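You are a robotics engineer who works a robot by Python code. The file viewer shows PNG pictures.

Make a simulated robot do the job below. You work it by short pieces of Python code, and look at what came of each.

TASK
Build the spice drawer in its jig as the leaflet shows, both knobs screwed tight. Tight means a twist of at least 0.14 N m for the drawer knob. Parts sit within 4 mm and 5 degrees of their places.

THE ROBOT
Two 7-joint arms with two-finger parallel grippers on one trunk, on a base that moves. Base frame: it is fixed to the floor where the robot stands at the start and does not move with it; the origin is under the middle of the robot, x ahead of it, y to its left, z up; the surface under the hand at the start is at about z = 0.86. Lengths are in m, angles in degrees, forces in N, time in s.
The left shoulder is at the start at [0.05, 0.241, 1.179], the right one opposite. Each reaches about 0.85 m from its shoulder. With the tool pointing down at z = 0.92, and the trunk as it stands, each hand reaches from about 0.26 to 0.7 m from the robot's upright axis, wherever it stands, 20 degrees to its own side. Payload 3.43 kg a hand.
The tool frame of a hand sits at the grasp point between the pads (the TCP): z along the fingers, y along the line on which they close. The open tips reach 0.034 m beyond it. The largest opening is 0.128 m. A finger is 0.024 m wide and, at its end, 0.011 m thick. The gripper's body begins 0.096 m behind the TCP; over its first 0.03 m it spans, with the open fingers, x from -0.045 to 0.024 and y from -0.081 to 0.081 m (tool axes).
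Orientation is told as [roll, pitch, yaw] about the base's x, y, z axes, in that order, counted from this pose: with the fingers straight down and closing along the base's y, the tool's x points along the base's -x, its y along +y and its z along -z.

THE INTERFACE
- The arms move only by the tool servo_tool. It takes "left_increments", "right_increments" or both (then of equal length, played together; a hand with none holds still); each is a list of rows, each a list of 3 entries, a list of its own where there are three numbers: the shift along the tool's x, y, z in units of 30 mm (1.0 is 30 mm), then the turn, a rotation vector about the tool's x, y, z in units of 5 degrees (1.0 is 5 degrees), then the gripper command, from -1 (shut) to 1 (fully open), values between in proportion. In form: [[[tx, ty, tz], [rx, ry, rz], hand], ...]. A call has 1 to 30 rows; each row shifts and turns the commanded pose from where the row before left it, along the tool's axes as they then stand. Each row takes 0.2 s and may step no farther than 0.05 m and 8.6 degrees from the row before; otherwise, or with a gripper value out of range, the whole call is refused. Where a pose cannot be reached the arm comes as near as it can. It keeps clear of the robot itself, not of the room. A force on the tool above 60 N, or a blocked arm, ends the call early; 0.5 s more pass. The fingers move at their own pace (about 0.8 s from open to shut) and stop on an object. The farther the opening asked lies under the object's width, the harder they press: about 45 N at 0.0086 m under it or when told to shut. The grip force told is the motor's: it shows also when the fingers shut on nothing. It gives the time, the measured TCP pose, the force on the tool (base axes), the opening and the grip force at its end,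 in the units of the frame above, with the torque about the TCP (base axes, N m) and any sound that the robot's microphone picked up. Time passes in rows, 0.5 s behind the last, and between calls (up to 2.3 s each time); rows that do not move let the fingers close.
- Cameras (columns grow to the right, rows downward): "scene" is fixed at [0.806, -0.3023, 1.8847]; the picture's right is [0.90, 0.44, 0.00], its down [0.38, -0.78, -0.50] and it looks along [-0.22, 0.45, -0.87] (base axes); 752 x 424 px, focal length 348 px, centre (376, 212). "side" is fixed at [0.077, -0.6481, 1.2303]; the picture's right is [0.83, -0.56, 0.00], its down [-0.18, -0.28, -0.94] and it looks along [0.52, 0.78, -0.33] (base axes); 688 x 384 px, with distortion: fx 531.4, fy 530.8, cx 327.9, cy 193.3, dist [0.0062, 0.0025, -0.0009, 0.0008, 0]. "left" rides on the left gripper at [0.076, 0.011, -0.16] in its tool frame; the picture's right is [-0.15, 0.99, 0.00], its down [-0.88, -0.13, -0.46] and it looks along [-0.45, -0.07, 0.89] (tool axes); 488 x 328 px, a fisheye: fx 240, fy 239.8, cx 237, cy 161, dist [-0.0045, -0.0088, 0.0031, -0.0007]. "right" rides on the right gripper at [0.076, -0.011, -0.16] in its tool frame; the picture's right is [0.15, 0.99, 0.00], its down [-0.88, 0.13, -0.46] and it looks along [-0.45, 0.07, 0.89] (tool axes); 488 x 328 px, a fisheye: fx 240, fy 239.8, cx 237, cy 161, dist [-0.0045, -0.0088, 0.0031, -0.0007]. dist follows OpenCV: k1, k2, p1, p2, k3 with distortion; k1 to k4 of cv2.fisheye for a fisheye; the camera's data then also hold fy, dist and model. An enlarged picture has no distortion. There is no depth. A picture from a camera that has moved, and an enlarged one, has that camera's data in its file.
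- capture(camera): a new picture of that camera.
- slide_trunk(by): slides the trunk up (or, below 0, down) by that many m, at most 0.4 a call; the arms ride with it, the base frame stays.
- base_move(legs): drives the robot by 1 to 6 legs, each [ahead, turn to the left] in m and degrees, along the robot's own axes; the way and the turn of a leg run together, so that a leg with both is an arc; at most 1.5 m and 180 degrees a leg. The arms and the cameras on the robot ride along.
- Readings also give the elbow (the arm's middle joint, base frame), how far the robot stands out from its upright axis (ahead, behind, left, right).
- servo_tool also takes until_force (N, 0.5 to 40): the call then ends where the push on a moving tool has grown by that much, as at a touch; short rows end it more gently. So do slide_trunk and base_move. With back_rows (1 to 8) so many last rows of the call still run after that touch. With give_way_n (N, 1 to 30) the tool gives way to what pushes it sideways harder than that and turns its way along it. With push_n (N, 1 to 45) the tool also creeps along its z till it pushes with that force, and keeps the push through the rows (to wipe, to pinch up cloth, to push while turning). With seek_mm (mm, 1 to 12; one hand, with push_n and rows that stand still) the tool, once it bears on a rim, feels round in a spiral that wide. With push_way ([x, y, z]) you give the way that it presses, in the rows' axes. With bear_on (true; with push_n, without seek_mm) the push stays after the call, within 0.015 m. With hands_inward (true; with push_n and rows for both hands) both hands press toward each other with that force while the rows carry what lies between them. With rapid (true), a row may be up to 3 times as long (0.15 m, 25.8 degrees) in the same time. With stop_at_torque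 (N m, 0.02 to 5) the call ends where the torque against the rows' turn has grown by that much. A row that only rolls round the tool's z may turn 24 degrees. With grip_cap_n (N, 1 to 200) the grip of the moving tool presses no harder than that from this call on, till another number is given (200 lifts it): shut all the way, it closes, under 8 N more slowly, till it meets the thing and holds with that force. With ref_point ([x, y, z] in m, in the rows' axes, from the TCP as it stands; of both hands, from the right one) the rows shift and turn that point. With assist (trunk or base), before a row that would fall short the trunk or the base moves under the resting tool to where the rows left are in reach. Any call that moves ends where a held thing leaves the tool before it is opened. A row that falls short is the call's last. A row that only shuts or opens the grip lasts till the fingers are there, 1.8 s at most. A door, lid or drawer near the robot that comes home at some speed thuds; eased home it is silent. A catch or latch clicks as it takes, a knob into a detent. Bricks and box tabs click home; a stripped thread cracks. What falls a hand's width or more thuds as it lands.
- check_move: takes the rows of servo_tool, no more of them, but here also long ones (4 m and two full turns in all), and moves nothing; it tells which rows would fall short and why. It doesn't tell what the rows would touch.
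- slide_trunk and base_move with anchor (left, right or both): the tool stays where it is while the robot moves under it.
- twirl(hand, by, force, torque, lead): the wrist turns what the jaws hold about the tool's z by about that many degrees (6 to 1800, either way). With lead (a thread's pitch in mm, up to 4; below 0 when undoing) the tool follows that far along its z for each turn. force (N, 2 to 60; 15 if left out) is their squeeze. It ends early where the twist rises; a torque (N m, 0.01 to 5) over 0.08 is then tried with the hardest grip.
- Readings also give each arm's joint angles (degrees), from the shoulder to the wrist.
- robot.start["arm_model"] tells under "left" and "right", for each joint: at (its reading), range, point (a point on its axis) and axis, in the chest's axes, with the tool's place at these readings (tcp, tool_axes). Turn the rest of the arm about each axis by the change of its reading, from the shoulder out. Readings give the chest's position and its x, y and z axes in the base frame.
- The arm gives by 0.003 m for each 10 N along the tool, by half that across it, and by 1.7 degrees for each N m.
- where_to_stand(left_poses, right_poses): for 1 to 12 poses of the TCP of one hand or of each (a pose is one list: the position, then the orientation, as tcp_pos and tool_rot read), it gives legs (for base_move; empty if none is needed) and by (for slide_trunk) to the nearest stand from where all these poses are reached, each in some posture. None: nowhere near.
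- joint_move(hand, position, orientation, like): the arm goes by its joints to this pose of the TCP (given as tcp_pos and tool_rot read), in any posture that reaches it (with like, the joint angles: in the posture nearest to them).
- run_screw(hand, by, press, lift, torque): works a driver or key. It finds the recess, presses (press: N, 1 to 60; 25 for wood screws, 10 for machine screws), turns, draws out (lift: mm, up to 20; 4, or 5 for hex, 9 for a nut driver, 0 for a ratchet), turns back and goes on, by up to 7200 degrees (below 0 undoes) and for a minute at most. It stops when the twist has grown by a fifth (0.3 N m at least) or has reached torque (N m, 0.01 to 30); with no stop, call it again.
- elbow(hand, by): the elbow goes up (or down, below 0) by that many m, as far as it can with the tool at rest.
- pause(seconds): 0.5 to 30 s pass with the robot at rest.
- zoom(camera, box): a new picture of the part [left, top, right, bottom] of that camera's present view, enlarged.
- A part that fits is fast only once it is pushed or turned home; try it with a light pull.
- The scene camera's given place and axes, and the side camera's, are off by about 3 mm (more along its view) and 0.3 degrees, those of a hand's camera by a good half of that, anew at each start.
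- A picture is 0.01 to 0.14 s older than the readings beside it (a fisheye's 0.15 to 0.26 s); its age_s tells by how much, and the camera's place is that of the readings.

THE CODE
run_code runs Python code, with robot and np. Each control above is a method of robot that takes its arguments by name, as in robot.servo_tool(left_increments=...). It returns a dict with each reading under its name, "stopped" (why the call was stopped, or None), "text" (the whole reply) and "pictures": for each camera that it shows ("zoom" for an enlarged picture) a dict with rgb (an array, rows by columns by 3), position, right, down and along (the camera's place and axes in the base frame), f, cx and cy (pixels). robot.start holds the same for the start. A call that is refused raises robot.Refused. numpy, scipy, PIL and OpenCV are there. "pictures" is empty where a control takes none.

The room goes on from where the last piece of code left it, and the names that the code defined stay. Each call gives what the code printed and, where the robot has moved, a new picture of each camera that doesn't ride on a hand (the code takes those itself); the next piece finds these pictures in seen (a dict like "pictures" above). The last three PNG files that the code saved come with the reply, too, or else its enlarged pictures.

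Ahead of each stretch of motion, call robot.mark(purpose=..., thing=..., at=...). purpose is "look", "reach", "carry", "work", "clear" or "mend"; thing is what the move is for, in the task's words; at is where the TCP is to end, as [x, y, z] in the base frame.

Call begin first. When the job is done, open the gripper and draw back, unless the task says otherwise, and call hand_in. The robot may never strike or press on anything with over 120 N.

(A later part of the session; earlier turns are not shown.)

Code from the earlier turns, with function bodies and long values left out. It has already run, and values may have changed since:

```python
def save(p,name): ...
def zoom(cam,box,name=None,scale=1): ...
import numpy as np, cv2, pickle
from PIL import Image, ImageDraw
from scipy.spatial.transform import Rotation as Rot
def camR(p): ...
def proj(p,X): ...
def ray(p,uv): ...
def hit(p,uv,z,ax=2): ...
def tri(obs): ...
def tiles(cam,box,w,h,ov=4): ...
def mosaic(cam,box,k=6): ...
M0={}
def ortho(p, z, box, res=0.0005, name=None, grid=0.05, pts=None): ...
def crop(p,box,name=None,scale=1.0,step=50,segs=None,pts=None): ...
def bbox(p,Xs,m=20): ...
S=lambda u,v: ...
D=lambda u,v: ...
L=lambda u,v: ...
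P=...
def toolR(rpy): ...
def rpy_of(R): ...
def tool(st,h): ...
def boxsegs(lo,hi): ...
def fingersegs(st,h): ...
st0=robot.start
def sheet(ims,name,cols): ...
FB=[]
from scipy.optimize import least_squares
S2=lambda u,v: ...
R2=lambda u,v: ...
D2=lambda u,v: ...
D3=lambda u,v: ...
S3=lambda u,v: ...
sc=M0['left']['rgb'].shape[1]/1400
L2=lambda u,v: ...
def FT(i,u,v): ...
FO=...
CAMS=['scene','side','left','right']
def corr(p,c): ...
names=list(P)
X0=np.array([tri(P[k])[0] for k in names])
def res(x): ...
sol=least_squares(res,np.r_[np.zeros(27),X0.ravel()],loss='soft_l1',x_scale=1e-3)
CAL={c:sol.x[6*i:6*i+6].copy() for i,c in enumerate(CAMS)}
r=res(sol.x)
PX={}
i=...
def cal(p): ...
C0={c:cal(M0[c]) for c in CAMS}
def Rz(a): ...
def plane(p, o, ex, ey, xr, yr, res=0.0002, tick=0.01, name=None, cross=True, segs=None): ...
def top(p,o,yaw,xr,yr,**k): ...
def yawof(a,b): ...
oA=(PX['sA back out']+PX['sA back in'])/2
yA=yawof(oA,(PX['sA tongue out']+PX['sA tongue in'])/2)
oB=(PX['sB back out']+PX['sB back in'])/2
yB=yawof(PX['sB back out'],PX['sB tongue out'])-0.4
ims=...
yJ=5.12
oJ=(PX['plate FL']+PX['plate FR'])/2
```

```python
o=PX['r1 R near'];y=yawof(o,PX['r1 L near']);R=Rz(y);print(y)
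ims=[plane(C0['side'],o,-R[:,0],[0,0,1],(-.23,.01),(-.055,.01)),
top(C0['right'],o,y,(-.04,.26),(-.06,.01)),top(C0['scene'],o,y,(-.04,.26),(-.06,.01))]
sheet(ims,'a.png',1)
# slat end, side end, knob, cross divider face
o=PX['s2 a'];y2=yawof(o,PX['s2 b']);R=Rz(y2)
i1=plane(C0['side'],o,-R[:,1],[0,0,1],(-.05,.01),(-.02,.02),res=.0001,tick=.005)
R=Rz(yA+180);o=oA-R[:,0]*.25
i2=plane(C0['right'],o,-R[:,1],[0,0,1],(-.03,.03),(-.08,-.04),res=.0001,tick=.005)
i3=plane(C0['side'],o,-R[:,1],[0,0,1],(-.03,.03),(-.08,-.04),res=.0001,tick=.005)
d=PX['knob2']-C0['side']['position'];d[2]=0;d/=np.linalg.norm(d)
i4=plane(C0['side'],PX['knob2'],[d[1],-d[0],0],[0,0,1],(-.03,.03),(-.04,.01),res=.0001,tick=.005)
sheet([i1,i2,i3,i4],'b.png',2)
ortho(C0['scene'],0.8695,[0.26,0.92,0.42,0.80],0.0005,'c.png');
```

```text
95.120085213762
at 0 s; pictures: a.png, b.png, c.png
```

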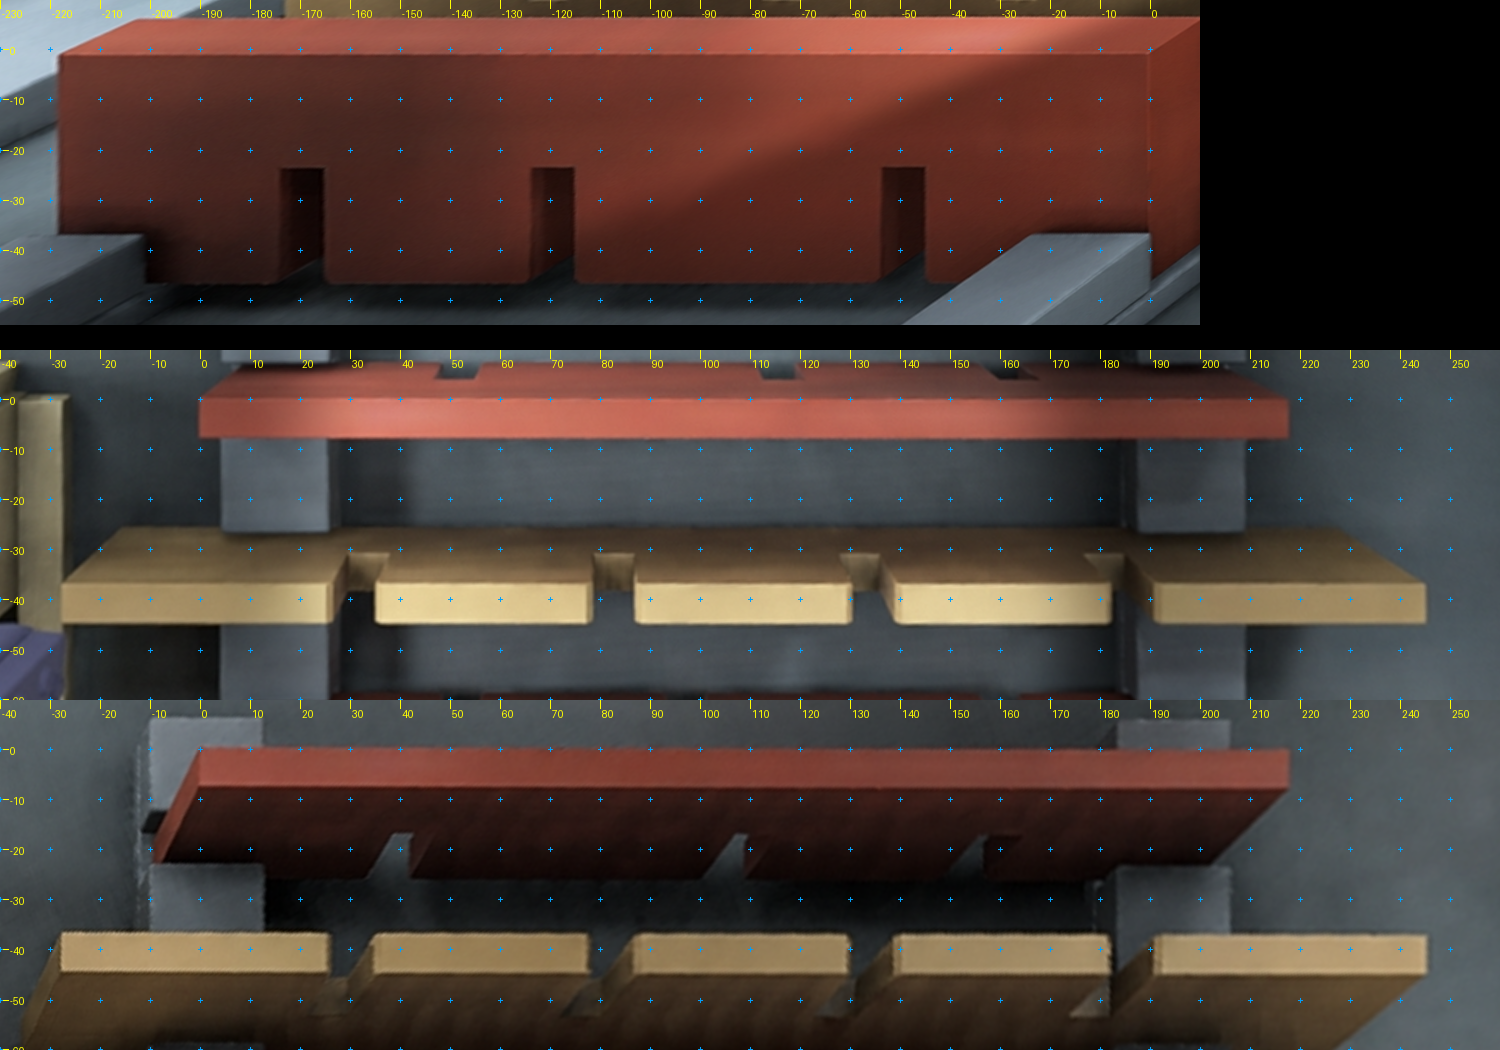

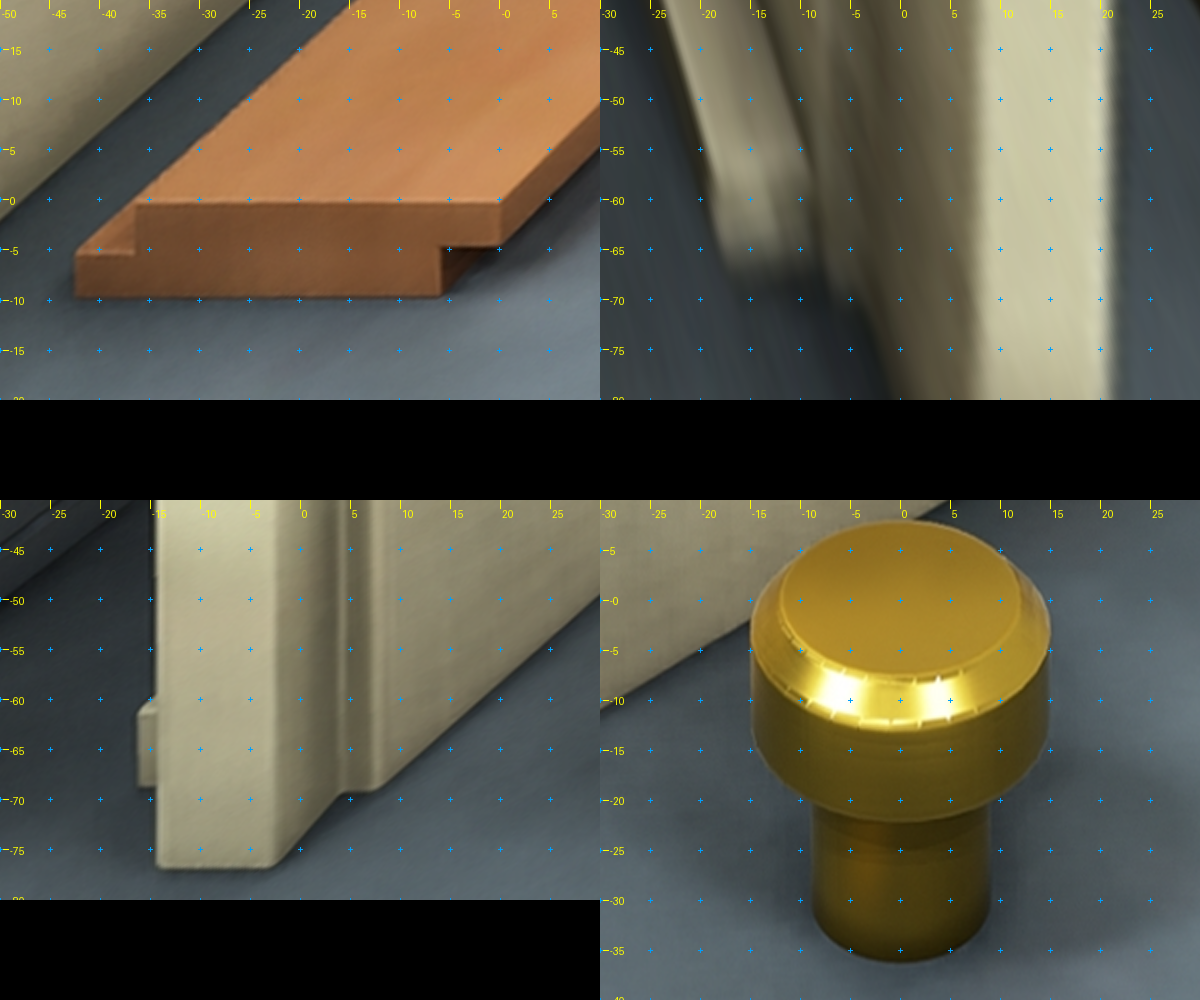

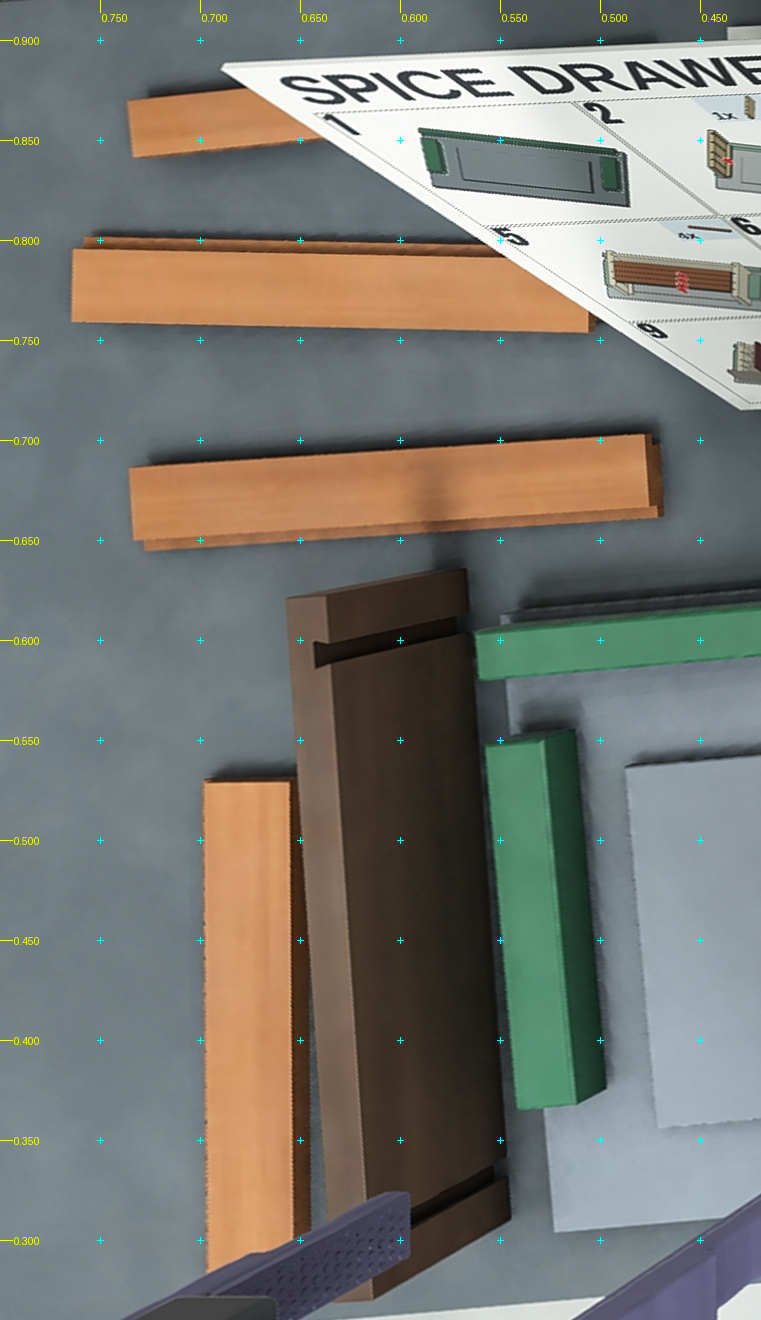

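```python
i1=crop(M0['side'],[170,350,350,460],None,4,50)
i2=crop(M0['side'],[1350,160,1530,270],None,4,50)
b=bbox(M0['left'],[[.52,.66,.87],[.54,.71,.86]],25);i3=crop(M0['left'],b,None,4,50)
b=bbox(M0['scene'],[[.51,.66,.87],[.54,.71,.86],[.54,.66,.86],[.51,.71,.87]],15);i4=crop(M0['scene'],b,None,4,50)
sheet([i1,i2,i3,i4],'a.png',2)
p=zoom('side',[425,80,475,125]);Image.fromarray(p['rgb']).resize((1376,768),Image.BICUBIC).save('b.png')
p=zoom('side',[342,108,392,148]);Image.fromarray(p['rgb']).resize((1376,768),Image.BICUBIC).save('c.png')
```

```text
at 0 s; pictures: a.png, b.png, c.png
```

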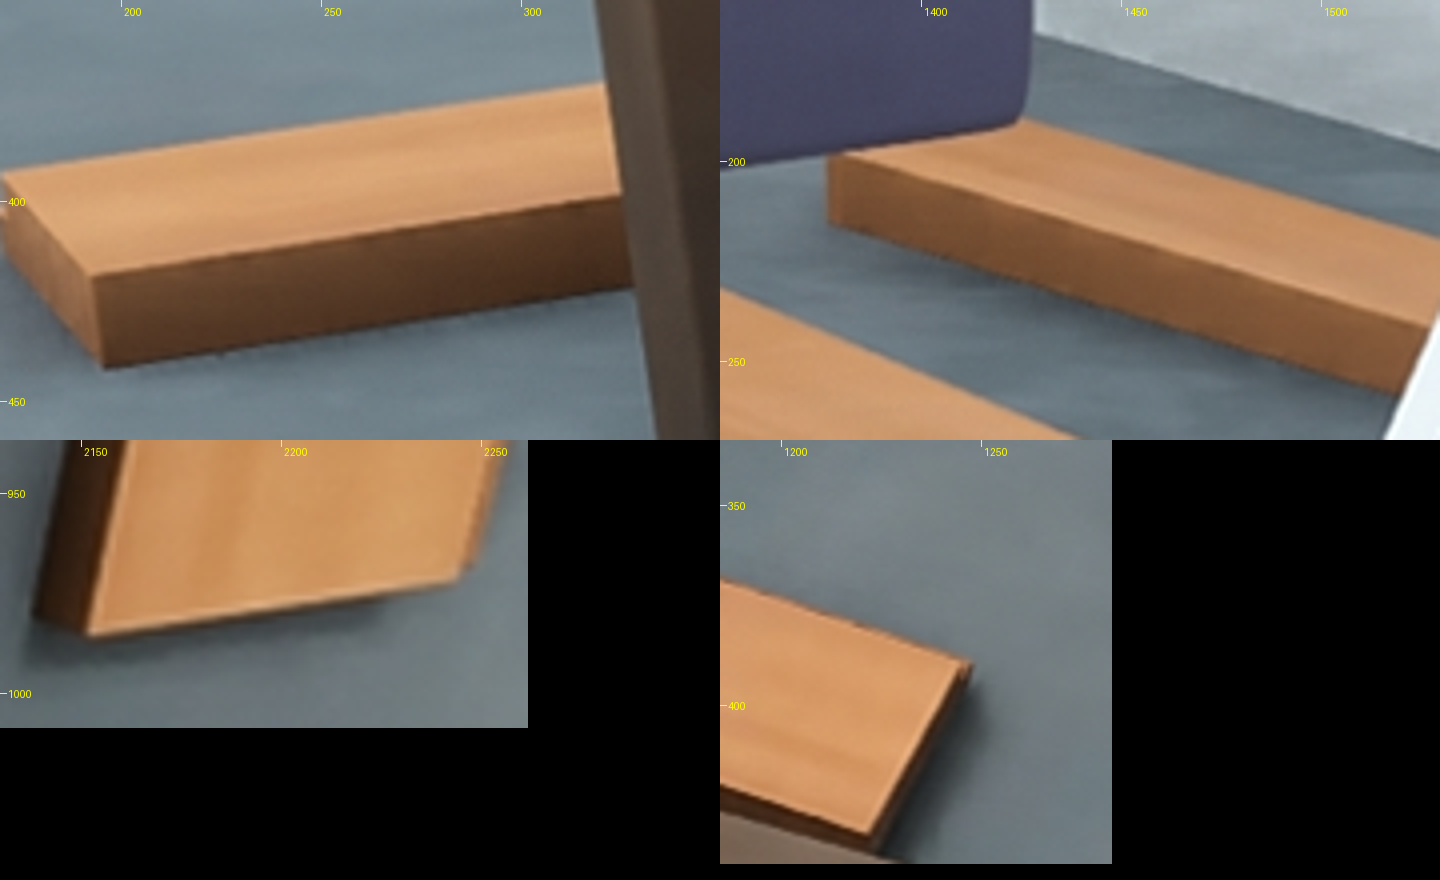

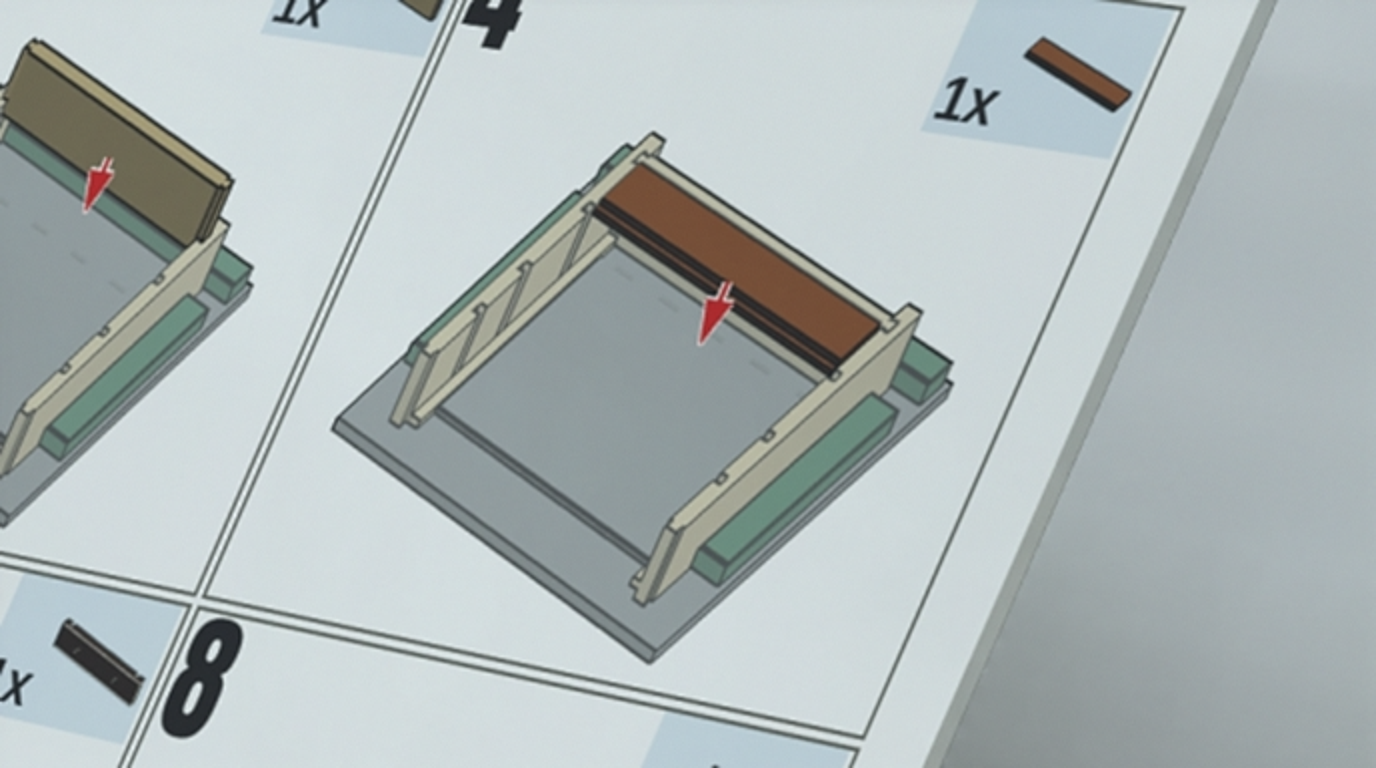

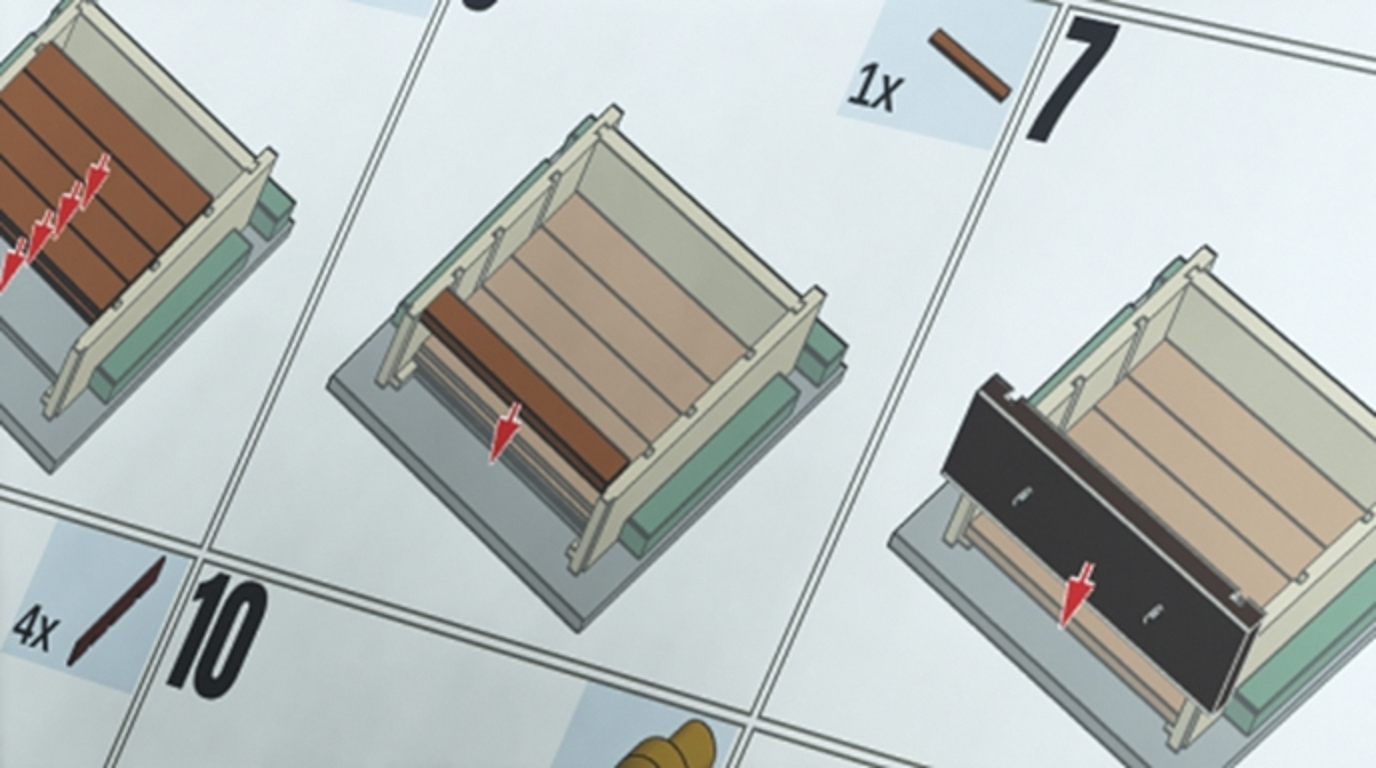

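```python
src=r'''
import numpy as np, cv2
from scipy.spatial import cKDTree
def Tm(p,R=np.eye(3)):
    T=np.eye(4);T[:3,:3]=R;T[:3,3]=p;return T
def Tz(x,y,z,a=0): return Tm([x,y,z],Rz(a))
def app(T,X): return np.asarray(X)@T[:3,:3].T+T[:3,3]
def inv(T): return np.linalg.inv(T)
def earclip(P):
    P=np.array(P,float);idx=list(range(len(P)))
    cr=lambda a,b:a[0]*b[1]-a[1]*b[0]
    if sum(cr(P[i],P[(i+1)%len(P)]) for i in idx)<0: idx=idx[::-1]
    out=[]
    while len(idx)>3:
        for k in range(len(idx)):
            a,b,c=idx[k-1],idx[k],idx[(k+1)%len(idx)]
            if cr(P[b]-P[a],P[c]-P[b])<=1e-12: continue
            if any(cr(P[b]-P[a],P[j]-P[a])>=-1e-12 and cr(P[c]-P[b],P[j]-P[b])>=-1e-12 and cr(P[a]-P[c],P[j]-P[c])>=-1e-12 for j in idx if j not in(a,b,c)): continue
            out.append((a,b,c));idx.pop(k);break
        else: break
    out.append(tuple(idx[:3]));return out
def prism(poly,lo,hi,ax,edges=True):
    # mm; poly in the two other axes in order
    o=[i for i in range(3) if i!=ax];n=len(poly);V=np.zeros((2*n,3))
    V[:n,o]=poly;V[n:,o]=poly;V[:n,ax]=lo;V[n:,ax]=hi;V/=1000
    tr=[t for t in earclip(poly)];tr=tr+[tuple(i+n for i in t) for t in tr];E=[]
    for i in range(n):
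        j=(i+1)%n;tr+=[(i,j,j+n),(i,j+n,i+n)];E+=[(V[i],V[j]),(V[i+n],V[j+n]),(V[i],V[i+n])]
    return dict(tri=V[np.array(tr)],E=E if edges else [])
def boxp(x0,x1,y0,y1,z0,z1,edges=True): return prism([(x0,y0),(x1,y0),(x1,y1),(x0,y1)],z0,z1,2,edges)
def geo(*ps):
    E=sum([p['E'] for p in ps],[]);X=[];Dv=[];I=[]
    for k,(a,b) in enumerate(E):
        L=np.linalg.norm(b-a)
        if L<.0035: continue
        n=max(1,int((L-.003)/(.003 if L>.03 else .0015))+1)
        ts=np.linspace(.002,L-.002,n) if n>1 else [L/2]
        for t in ts: X.append(a+(b-a)*t/L);Dv.append((b-a)/L);I.append(k)
    return dict(tri=np.concatenate([p['tri'] for p in ps]),E=E,X=np.array(X).reshape(-1,3),D=np.array(Dv).reshape(-1,3),I=np.array(I,int))
def hidden(c,X,tris,eps=.0006):
    d=X-c;L=np.linalg.norm(d,axis=1);d=d/L[:,None];out=np.zeros(len(X),bool)
    for tr in tris:
        cen=tr.reshape(-1,3).mean(0);rad=np.linalg.norm(tr.reshape(-1,3)-cen,axis=1).max()
        m=np.where((np.linalg.norm(np.cross(d,cen-c),axis=1)<rad)&~out)[0]
        if not len(m): continue
        e1=tr[:,1]-tr[:,0];e2=tr[:,2]-tr[:,0];s=c-tr[:,0];n=np.cross(e2,e1);a=np.cross(e2,s);q=np.cross(s,e1)
        det=d[m]@n.T
        with np.errstate(all='ignore'):
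            u=(d[m]@a.T)/det;v=(d[m]@q.T)/det;t=(e2*q).sum(1)[None]/det
        out[m]|=((u>=0)&(v>=0)&(u+v<=1)&(t>0.01)&(t<L[m,None]-eps)).any(1)
    return out
def capsule_hidden(c,X,caps):
    out=np.zeros(len(X),bool);d=X-c;L=np.linalg.norm(d,axis=1);d=d/L[:,None]
    for a,b,r in caps:
        for t in np.linspace(0,1,10):
            q=a+(b-a)*t-c;s=d@q
            out|=(np.linalg.norm(q-s[:,None]*d,axis=1)<r)&(s>0)&(s<L)
    return out
def robot_occ(st,cam):
    tr=[];caps=[]
    if st is None: return tr,caps
    for h in('left','right'):
        p,R=tool(st,h);T=Tm(p,R);w=st[h+'_grip_width']*500
        for s in(1,-1):
            tr.append(app(T,prism([(s*(w-1.5),35.5),(s*(w+13),35.5),(s*(w+13),12),(s*(w+18),5),(s*(w+22),-96),(s*(w-1.5),-96)],-13.5,13.5,0)['tri']))
        tr.append(app(T,boxp(-45,17 if cam==h else 26,-83,83,-150,-92)['tri']))
        if cam!=h:
            caps.append((p-R[:,2]*.15,p-R[:,2]*.25,.055));caps.append((p+R@[.06,0,-.17],p+R@[.085,0,-.17],.035))
            e=np.array(st[h+'_elbow']);caps.append((p-R[:,2]*.236,e,.055))
            ch=np.array(st['chest position']);A=np.array(st['chest axes']);sh=ch+A[0]*.05+A[1]*(.241 if h=='left' else -.241)
            caps.append((sh,e,.07))
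    return tr,caps
def samples(p,names,others=None):
    if others is None: others=p.get('W',W)
    tr=[app(others[n],G[n]['tri']) for n in others];t2,caps=robot_occ(p.get('st'),p['cam'])
    c=p['position'];H,Wd=p['rgb'].shape[:2];out={}
    allu=[];alln=[];alli=[]
    for k,n in enumerate(others):
        g=G[n]
        if not len(g['X']): continue
        X=app(others[n],g['X']);Dv=g['D']@others[n][:3,:3].T
        uv=proj(p,X);ok=(uv[:,0]>8)&(uv[:,0]<Wd-9)&(uv[:,1]>8)&(uv[:,1]<H-9)&((X-c)@p['along']>.02)
        i=np.where(ok)[0]
        if not len(i): continue
        i=i[~hidden(c,X[i],tr+t2)];i=i[~capsule_hidden(c,X[i],caps)]
        if not len(i): continue
        t=proj(p,X[i]+Dv[i]*1e-3)-uv[i];ln=np.linalg.norm(t,axis=1);t/=ln[:,None];N=np.c_[-t[:,1],t[:,0]]
        out[n]=dict(i=i,uv=uv[i],N=N,ln=ln,e=g['I'][i]+1000*k)
    if not out: return {}
    U=np.concatenate([o['uv'] for o in out.values()]);N=np.concatenate([o['N'] for o in out.values()]);Ee=np.concatenate([o['e'] for o in out.values()])
    tree=cKDTree(U);res={}
    for n in names:
        if n not in out: continue
        o=out[n];gap=np.full(len(o['i']),99.)
        for j,nb in enumerate(tree.query_ball_point(o['uv'],14)):
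            nb=np.array(nb);nb=nb[(Ee[nb]!=o['e'][j])&(np.abs(N[nb]@o['N'][j])>.9)]
            if len(nb):
                dd=np.abs((U[nb]-o['uv'][j])@o['N'][j]);dd=dd[dd>.15]
                if len(dd): gap[j]=dd.min()
        o['gap']=gap;res[n]=o
    return res
def match(p,o,Rr,gmin=4,mingap=3.0):
    if 'fl' not in p: p['fl']=cv2.GaussianBlur(p['rgb'].astype(np.float32),(0,0),.6)
    uv,N=o['uv'],o['N'];t=np.c_[N[:,1],-N[:,0]];s=np.arange(-Rr-1.5,Rr+1.51,.5);pr=0
    for k in(-2,-1,0,1,2):
        Q=(uv[:,None]+s[None,:,None]*N[:,None]+k*1.0*t[:,None]).astype(np.float32)
        pr=pr+cv2.remap(p['fl'],Q[...,0],Q[...,1],cv2.INTER_CUBIC)/5
    g=np.linalg.norm(pr[:,2:]-pr[:,:-2],axis=2)/np.sqrt(3);s=s[1:-1]
    pk=(g[:,1:-1]>=g[:,:-2])&(g[:,1:-1]>g[:,2:]);sc=np.where(pk&(g[:,1:-1]>gmin),np.sqrt(np.minimum(g[:,1:-1],40))*np.exp(-.5*(s[1:-1]/(Rr*.8))**2),0)
    j=sc.argmax(1)+1;r=np.arange(len(j));ok=sc.max(1)>0
    a,b,c=g[r,j-1],g[r,j],g[r,j+1];off=s[j]+.25*(a-c)/np.minimum(a-2*b+c,-1e-6)
    ok&=(o['gap']>mingap)&(pr.min((1,2))>0.5)&(o['ln']>.25*np.median(o['ln']))
    return ok,uv+N*off[:,None],np.minimum(b/15,1)**.5
def dT(T,x,cen=np.zeros(3)):
    # shift and turn in base axes about the part's own point cen
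    R=Rot.from_rotvec(x[3:]).as_matrix();c=app(T,cen);return Tm(R@(T[:3,3]-c)+c+x[:3],R@T[:3,:3])
PLANAR=[.01,.01,0,0,0,.1];FULL=[.01,.01,.01,.1,.1,.1]
def fit(free,pics,fixed=(),radii=(8,5,3,2),camfree=None,verbose=True,Wd=None):
    # free: name -> six prior sigmas (0 = held); camfree: index of picture -> six sigmas; pictures are updated in place
    Wd=W if Wd is None else Wd;camfree=camfree or {}
    keys=[('p',n,k,s[k]) for n,s in free.items() for k in range(6) if s[k]>0]+[('c',i,k,s[k]) for i,s in camfree.items() for k in range(6) if s[k]>0]
    sig=np.array([k[3] for k in keys]);x=np.zeros(len(keys));W0={n:Wd[n].copy() for n in free};P0={i:{k:pics[i][k] for k in('position','right','down','along')} for i in camfree}
    def setx(x):
        d={}
        for (a,n,k,s),v in zip(keys,x): d.setdefault((a,n),np.zeros(6))[k]=v
        for (a,n),v in d.items():
            if a=='p': Wd[n]=dT(W0[n],v)
            else:
                q=corr(P0[n],v)
                for k in('position','right','down','along'): pics[n][k]=q[k]
        return d
    for Rr in radii:
        ob=[]
        for ip,p in enumerate(pics):
            for n,o in samples(p,list(free)+list(fixed),Wd).items():
                ok,q,w=match(p,o,Rr)
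                if ok.sum():
                    cnt=np.bincount(o['e'][ok]%1000)[o['e'][ok]%1000]
                    ob.append((ip,n,G[n]['X'][o['i'][ok]],q[ok],o['N'][ok],w[ok]/np.sqrt(1+cnt/12)*p.get('wt',1)))
        def rs(): return [((proj(pics[ip],app(Wd[n],X))-q)*N).sum(1) for ip,n,X,q,N,w in ob]
        if not ob: print('no edges');return None
        ww=np.concatenate([o[5] for o in ob]);offs=np.r_[0,np.cumsum([len(o[2]) for o in ob])]
        for it in range(4):
            setx(x);r=np.concatenate(rs())
            if it%2==0:
                Jm=np.zeros((len(r),len(x)))
                for k in range(len(x)):
                    y=x.copy();y[k]+=1e-5;setx(y)
                    for m,(ip,n,X,q,N,w) in enumerate(ob):
                        if (keys[k][0]=='p' and keys[k][1]==n) or (keys[k][0]=='c' and keys[k][1]==ip):
                            Jm[offs[m]:offs[m+1],k]=(((proj(pics[ip],app(Wd[n],X))-q)*N).sum(1)-r[offs[m]:offs[m+1]])/1e-5
            wr=ww**2/(1+(r/(Rr*.35))**2)/.7**2
            A=Jm.T@(Jm*wr[:,None])+np.diag(1/sig**2);x=x-np.linalg.solve(A,Jm.T@(wr*r)+x/sig**2)
        d=setx(x)
    sd=np.sqrt(np.diag(np.linalg.inv(A)));rr=rs()
    if verbose:
        for (a,n),v in d.items():
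            s=np.zeros(6)
            for kk,e in zip(keys,sd):
                if kk[:2]==(a,n): s[kk[2]]=e
            info=' '.join('%s:%d/%.2f'%(pics[o[0]]['cam'] if a=='p' else o[1],len(r_),np.sqrt(np.mean(r_**2))) for o,r_ in zip(ob,rr) if (o[1]==n if a=='p' else o[0]==n))
            print(n if a=='p' else pics[n]['cam'],'d',np.round(v[:3]*1000,2),np.round(np.degrees(v[3:]),2),'sd',np.round(s[:3]*1000,2),np.round(np.degrees(s[3:]),2),info[:110])
    return d,ob,rr
def overlay(p,names,name=None,box=None,scale=None,m=25):
    o=samples(p,names,W)
    if not o: return Image.new('RGB',(10,10))
    U=np.concatenate([v['uv'] for v in o.values()])
    if box is None: box=[*(U.min(0)-m),*(U.max(0)+m)]
    box=[int(v) for v in box]
    if scale is None: scale=min(1400/(box[2]-box[0]),1000/(box[3]-box[1]),4)
    I=crop(p,box,None,scale,0);d=ImageDraw.Draw(I)
    for u,v in U:
        a,b=(u-box[0]+.5)*scale-.5,(v-box[1]+.5)*scale-.5;d.ellipse([a-.8,b-.8,a+.8,b+.8],fill=(255,0,255))
    if name:I.save(name)
    return I
'''
open('fitlib.py','w').write(src);exec(src)
def side_geo(s):
    pl=[(125,-7.5),(125,7.5),(107.15,7.5),(109,0),(96,0),(97.85,7.5)]
    for c in(45,-25,-75): pl+=[(c+4.5,7.5),(c+4.5,0),(c-4.5,0),(c-4.5,7.5)]
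    pl+=[(-125,7.5),(-125,3.75),(-132,5.5),(-132,-5.5),(-125,-3.75),(-125,-7.5)]
    return geo(prism([(x,y*s) for x,y in pl],0,70,2),boxp(-125,95,7.5*s,17.5*s,0,8))
def slat_geo(topw,lip,over,L=129.6):
    # origin at the rear edge of the top face, on the underside; +x is the drawer's back
    pl=[(0,10),(-topw,10)]+([(-topw,4.6),(-topw-6,4.6),(-topw-6,0)] if lip else [(-topw,0)])+([(-6,0),(-6,5.4),(0,5.4)] if over else [(0,0)])
    return geo(prism(pl,-L,L,1))
G={}
G['SR']=side_geo(1);G['SL']=side_geo(-1)
h=[(7.5,129.7),(3.75,129.7),(5.5,136.7),(-5.5,136.7),(-3.75,129.7),(-7.5,129.7)]
G['BK']=geo(prism(h+[(-x,-y) for x,y in h],0,70,2))
pl=[(-9,-165),(9,-165)]
for c in(-137.5,137.5): pl+=[(9,c-4.65),(1.5,c-6.5),(1.5,c+6.5),(9,c+4.65)]
G['FR']=geo(prism(pl+[(9,165),(-9,165)],0,76,2))
for n in('S1','S2','S4','S5'): G[n]=slat_geo(36.4,1,1)
G['S3']=slat_geo(42.5,1,0);G['S6']=slat_geo(28.3,0,1)
pl=[(136.5,45),(136.5,0),(-136.5,0),(-136.5,45)]
for c in(-78,-26,26,78): pl+=[(c-5.4,45),(c-4.4,44),(c-4.4,22.3),(c+4.4,22.3),(c+4.4,44),(c+5.4,45)]
for n in('C1','C2','C3'): G[n]=geo(prism(pl,-3.8,3.8,0))
pl=[(109,0),(109,45),(-109,45),(-109,0)]
for c in(-60,-10,60): pl+=[(c-5.4,0),(c-4.4,1),(c-4.4,22.7),(c+4.4,22.7),(c+4.4,1),(c+5.4,0)]
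for n in('L1','L2','L3','L4'): G[n]=geo(prism(pl,-3.8,3.8,1))
G['JIG']=geo(boxp(0,310,-180,180,-10,0),boxp(50,230,-119.2,119.2,0,6),boxp(70,250,145.8,175.8,0,22),boxp(70,250,-175.8,-145.8,0,22),boxp(280.5,305.5,-175,175,0,22))
ZT=0.8595
W={}
W['JIG']=Tz(oJ[0],oJ[1],ZT+.010,5.12)
W['SR']=Tz(oA[0],oA[1],ZT,yA+180)@Tz(-.1253,0,0)
W['SL']=Tz(oB[0],oB[1],ZT,yB+180)@Tz(-.1247,0,0)
m=(PX['bk near']+PX['bk far'])/2;y=yawof(PX['bk near'],PX['bk far'])
W['BK']=Tz(m[0],m[1],ZT,y)@Tz(0,.0053,0,90)
W['FR']=Tz(*PX['front top near in'][:2],ZT,3)@Tz(.1635,.0112,0,0.8-90)
m=(PX['s2 a']+PX['s2 b'])/2;W['S2']=Tz(m[0],m[1],ZT,y2-90)
cs=C0['scene']
a=hit(cs,S3(544,402)[1],ZT+.01);b=hit(cs,S3(1339,721)[1],ZT+.01);m=(a+b)/2;W['S1']=Tz(m[0],m[1],ZT,yawof(a,b)-90)
W['S3']=Tz(.4005,.6545,ZT,-90.3);W['S4']=Tz(.6948,.6062,ZT,3.7);W['S5']=Tz(.757,.635,ZT,180-1.2);W['S6']=Tz(.8795,.6075,ZT,4.3)
o=PX['r1 R near']
for k,n in enumerate(['L1','C1','L2','C2','L3','C3','L4']):
    W[n]=Tz(o[0],o[1],ZT+.006,5.12)@Tz(.0036+.0371*k,.1088,0,[-90,0,90,0,-90,0,90][k])
for c in CAMS: C0[c]['st']=st0
G['TABLE']=geo(boxp(-40,650,-650,650,-40,-10.3,False));W['TABLE']=W['JIG'].copy()
overlay(C0['scene'],list(W),'a.png',scale=.8);overlay(C0['side'],list(W),'b.png',scale=.55);
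```

```text
at 0 s; pictures: a.png, b.png
```

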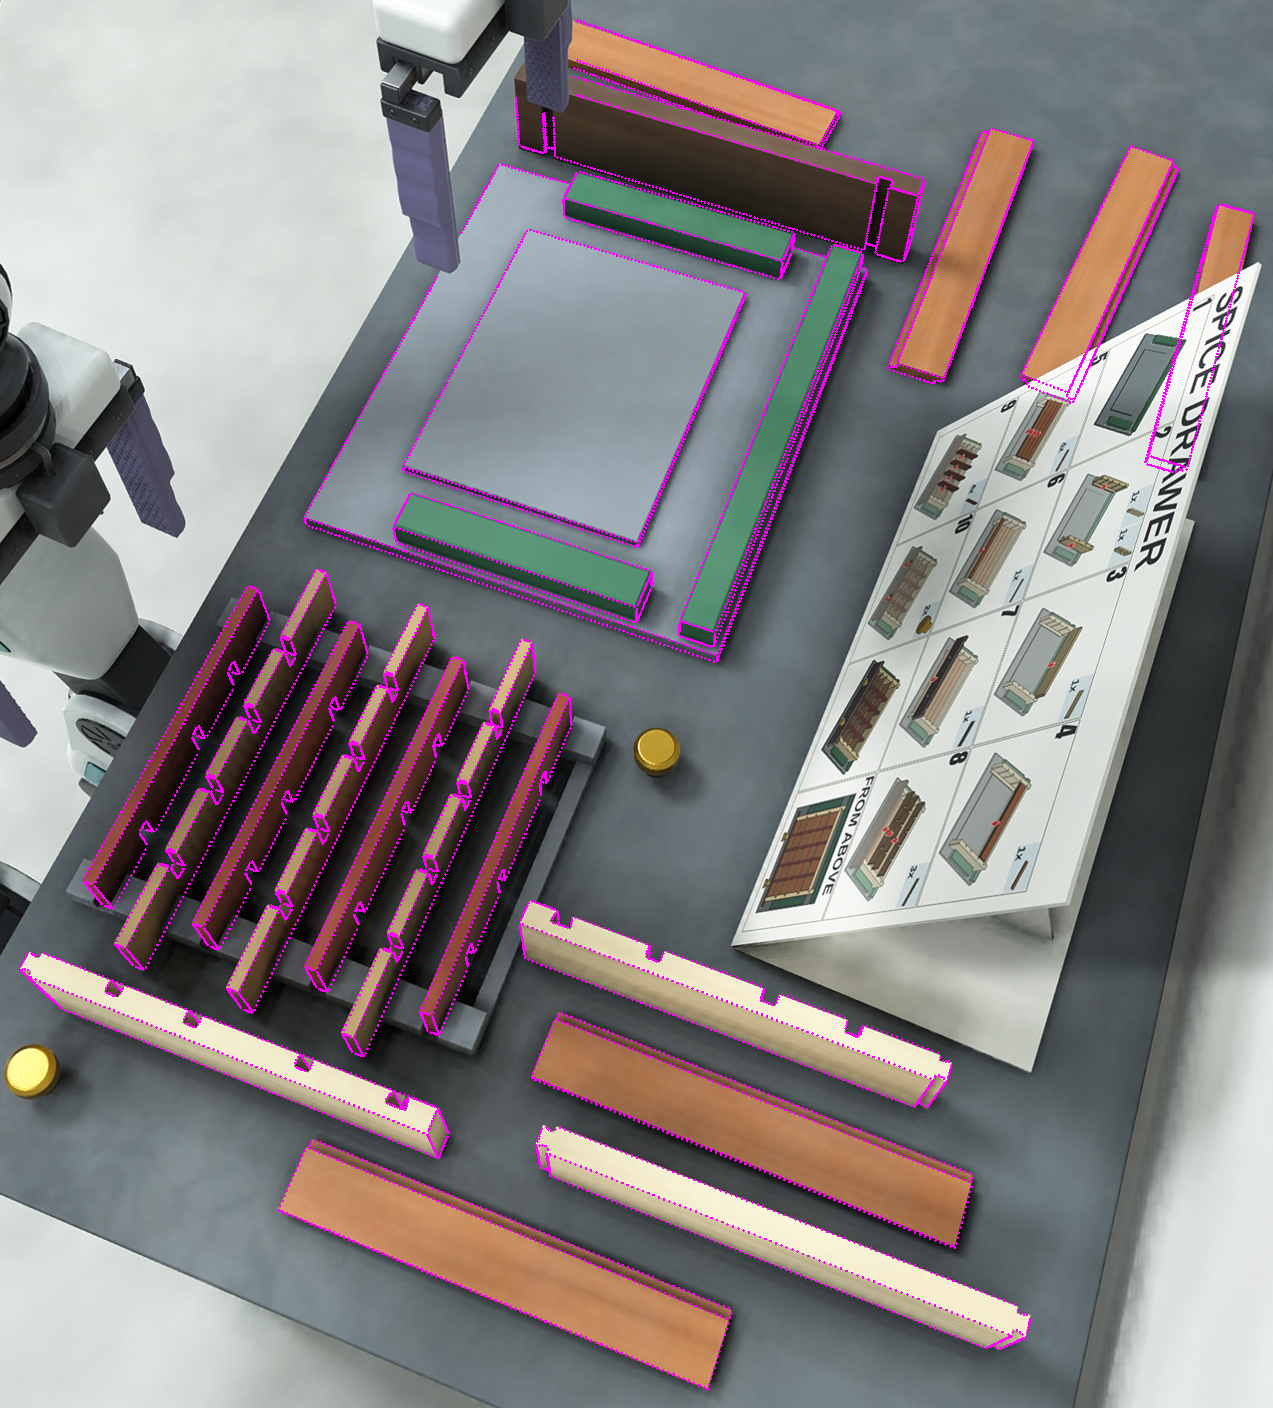

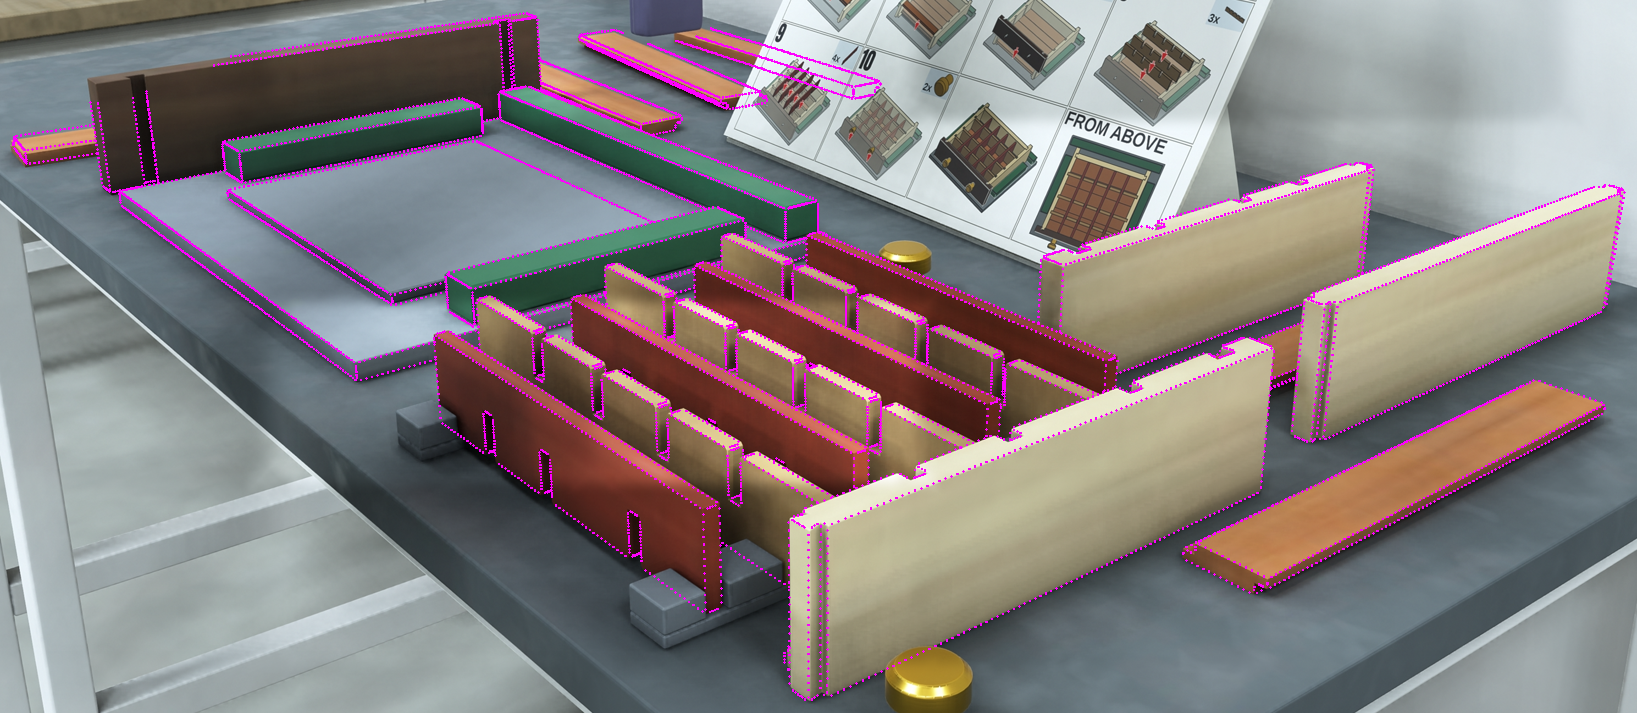

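```python
def zc(cam,box,st=None):
    p=zoom(cam,box);p['cam']=cam;p=cal(p);p['st']=st;return p
a=zc('side',[290,40,500,210]);b=zc('scene',[390,140,530,320])
LF={}
for k,u,v in[('TL',(239,25),(495,27)),('TR',(557,58),(403,343)),('BL',(129,277),(337,108))]:
    X,e=tri([(a,u),(b,v)]);LF[k]=app(inv(W['JIG']),X);print(k,X,LF[k],np.round(e,4))
LF['BR']=app(inv(W['JIG']),hit(b,(236,361),ZT+.003));print(LF['BR'])
a=zc('side',[0,130,400,384]);b=zc('right',[100,0,400,100])
X,e=tri([(a,(268/2,462/2)),(b,(430/2,95/2))]);print('hip screw',X,e)
for uv in[(813,180),(470,167),(650,205),(760,220),(340,80),(960,125),(900,172),(650,95),(660,148)]: print(uv,hit(b,(uv[0]/2,uv[1]/2),X[2]))
for uv in[(318,480),(285,580),(200,620),(0,670),(100,650),(125,750)]: print(uv,hit(a,(uv[0]/2,uv[1]/2),-0.12,1))
for uv in[(390,440),(590,473)]: print('knee',[hit(b,(uv[0]/2,uv[1]/2),z) for z in(.3,.4,.5)])
```

```text
TL [0.8657 0.442  1.1238] [0.552  0.0497 0.2543] [0.0006 0.0006]
TR [0.8869 0.0223 1.124 ] [ 0.5357 -0.3703  0.2545] [0.0015 0.0015]
BL [0.7152 0.4352 0.865 ] [ 0.4015  0.0563 -0.0045] [0.0012 0.0012]
[ 0.3825 -0.3623 -0.007 ]
hip screw [ 0.1222 -0.0789  0.9516] [0.0029674673251424344, 0.0029674673251424487]
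(813, 180) [0.1256 0.0885 0.9516]
(470, 167) [ 0.1432 -0.0595  0.9516]
(650, 205) [0.1431 0.0211 0.9516]
(760, 220) [0.1406 0.071  0.9516]
(340, 80) [ 0.1267 -0.1167  0.9516]
(960, 125) [0.1016 0.1421 0.9516]
(900, 172) [0.118  0.1246 0.9516]
(650, 95) [0.1123 0.0104 0.9516]
(660, 148) [0.1261 0.0196 0.9516]
(318, 480) [ 0.1301 -0.12    0.9623]
(285, 580) [ 0.1151 -0.12    0.9293]
(200, 620) [ 0.0888 -0.12    0.9236]
(0, 670) [ 0.0342 -0.12    0.9264]
(100, 650) [ 0.0604 -0.12    0.9233]
(125, 750) [ 0.0607 -0.12    0.8849]
knee [array([ 0.148 , -0.1337,  0.3   ]), array([ 0.1627, -0.1259,  0.4   ]), array([ 0.1774, -0.118 ,  0.5   ])]
knee [array([0.1449, 0.1767, 0.3   ]), array([0.16  , 0.1531, 0.4   ]), array([0.175 , 0.1295, 0.5   ])]
at 0 s; pictures: 108_zoom.png, 109_zoom.png, 110_zoom.png
```

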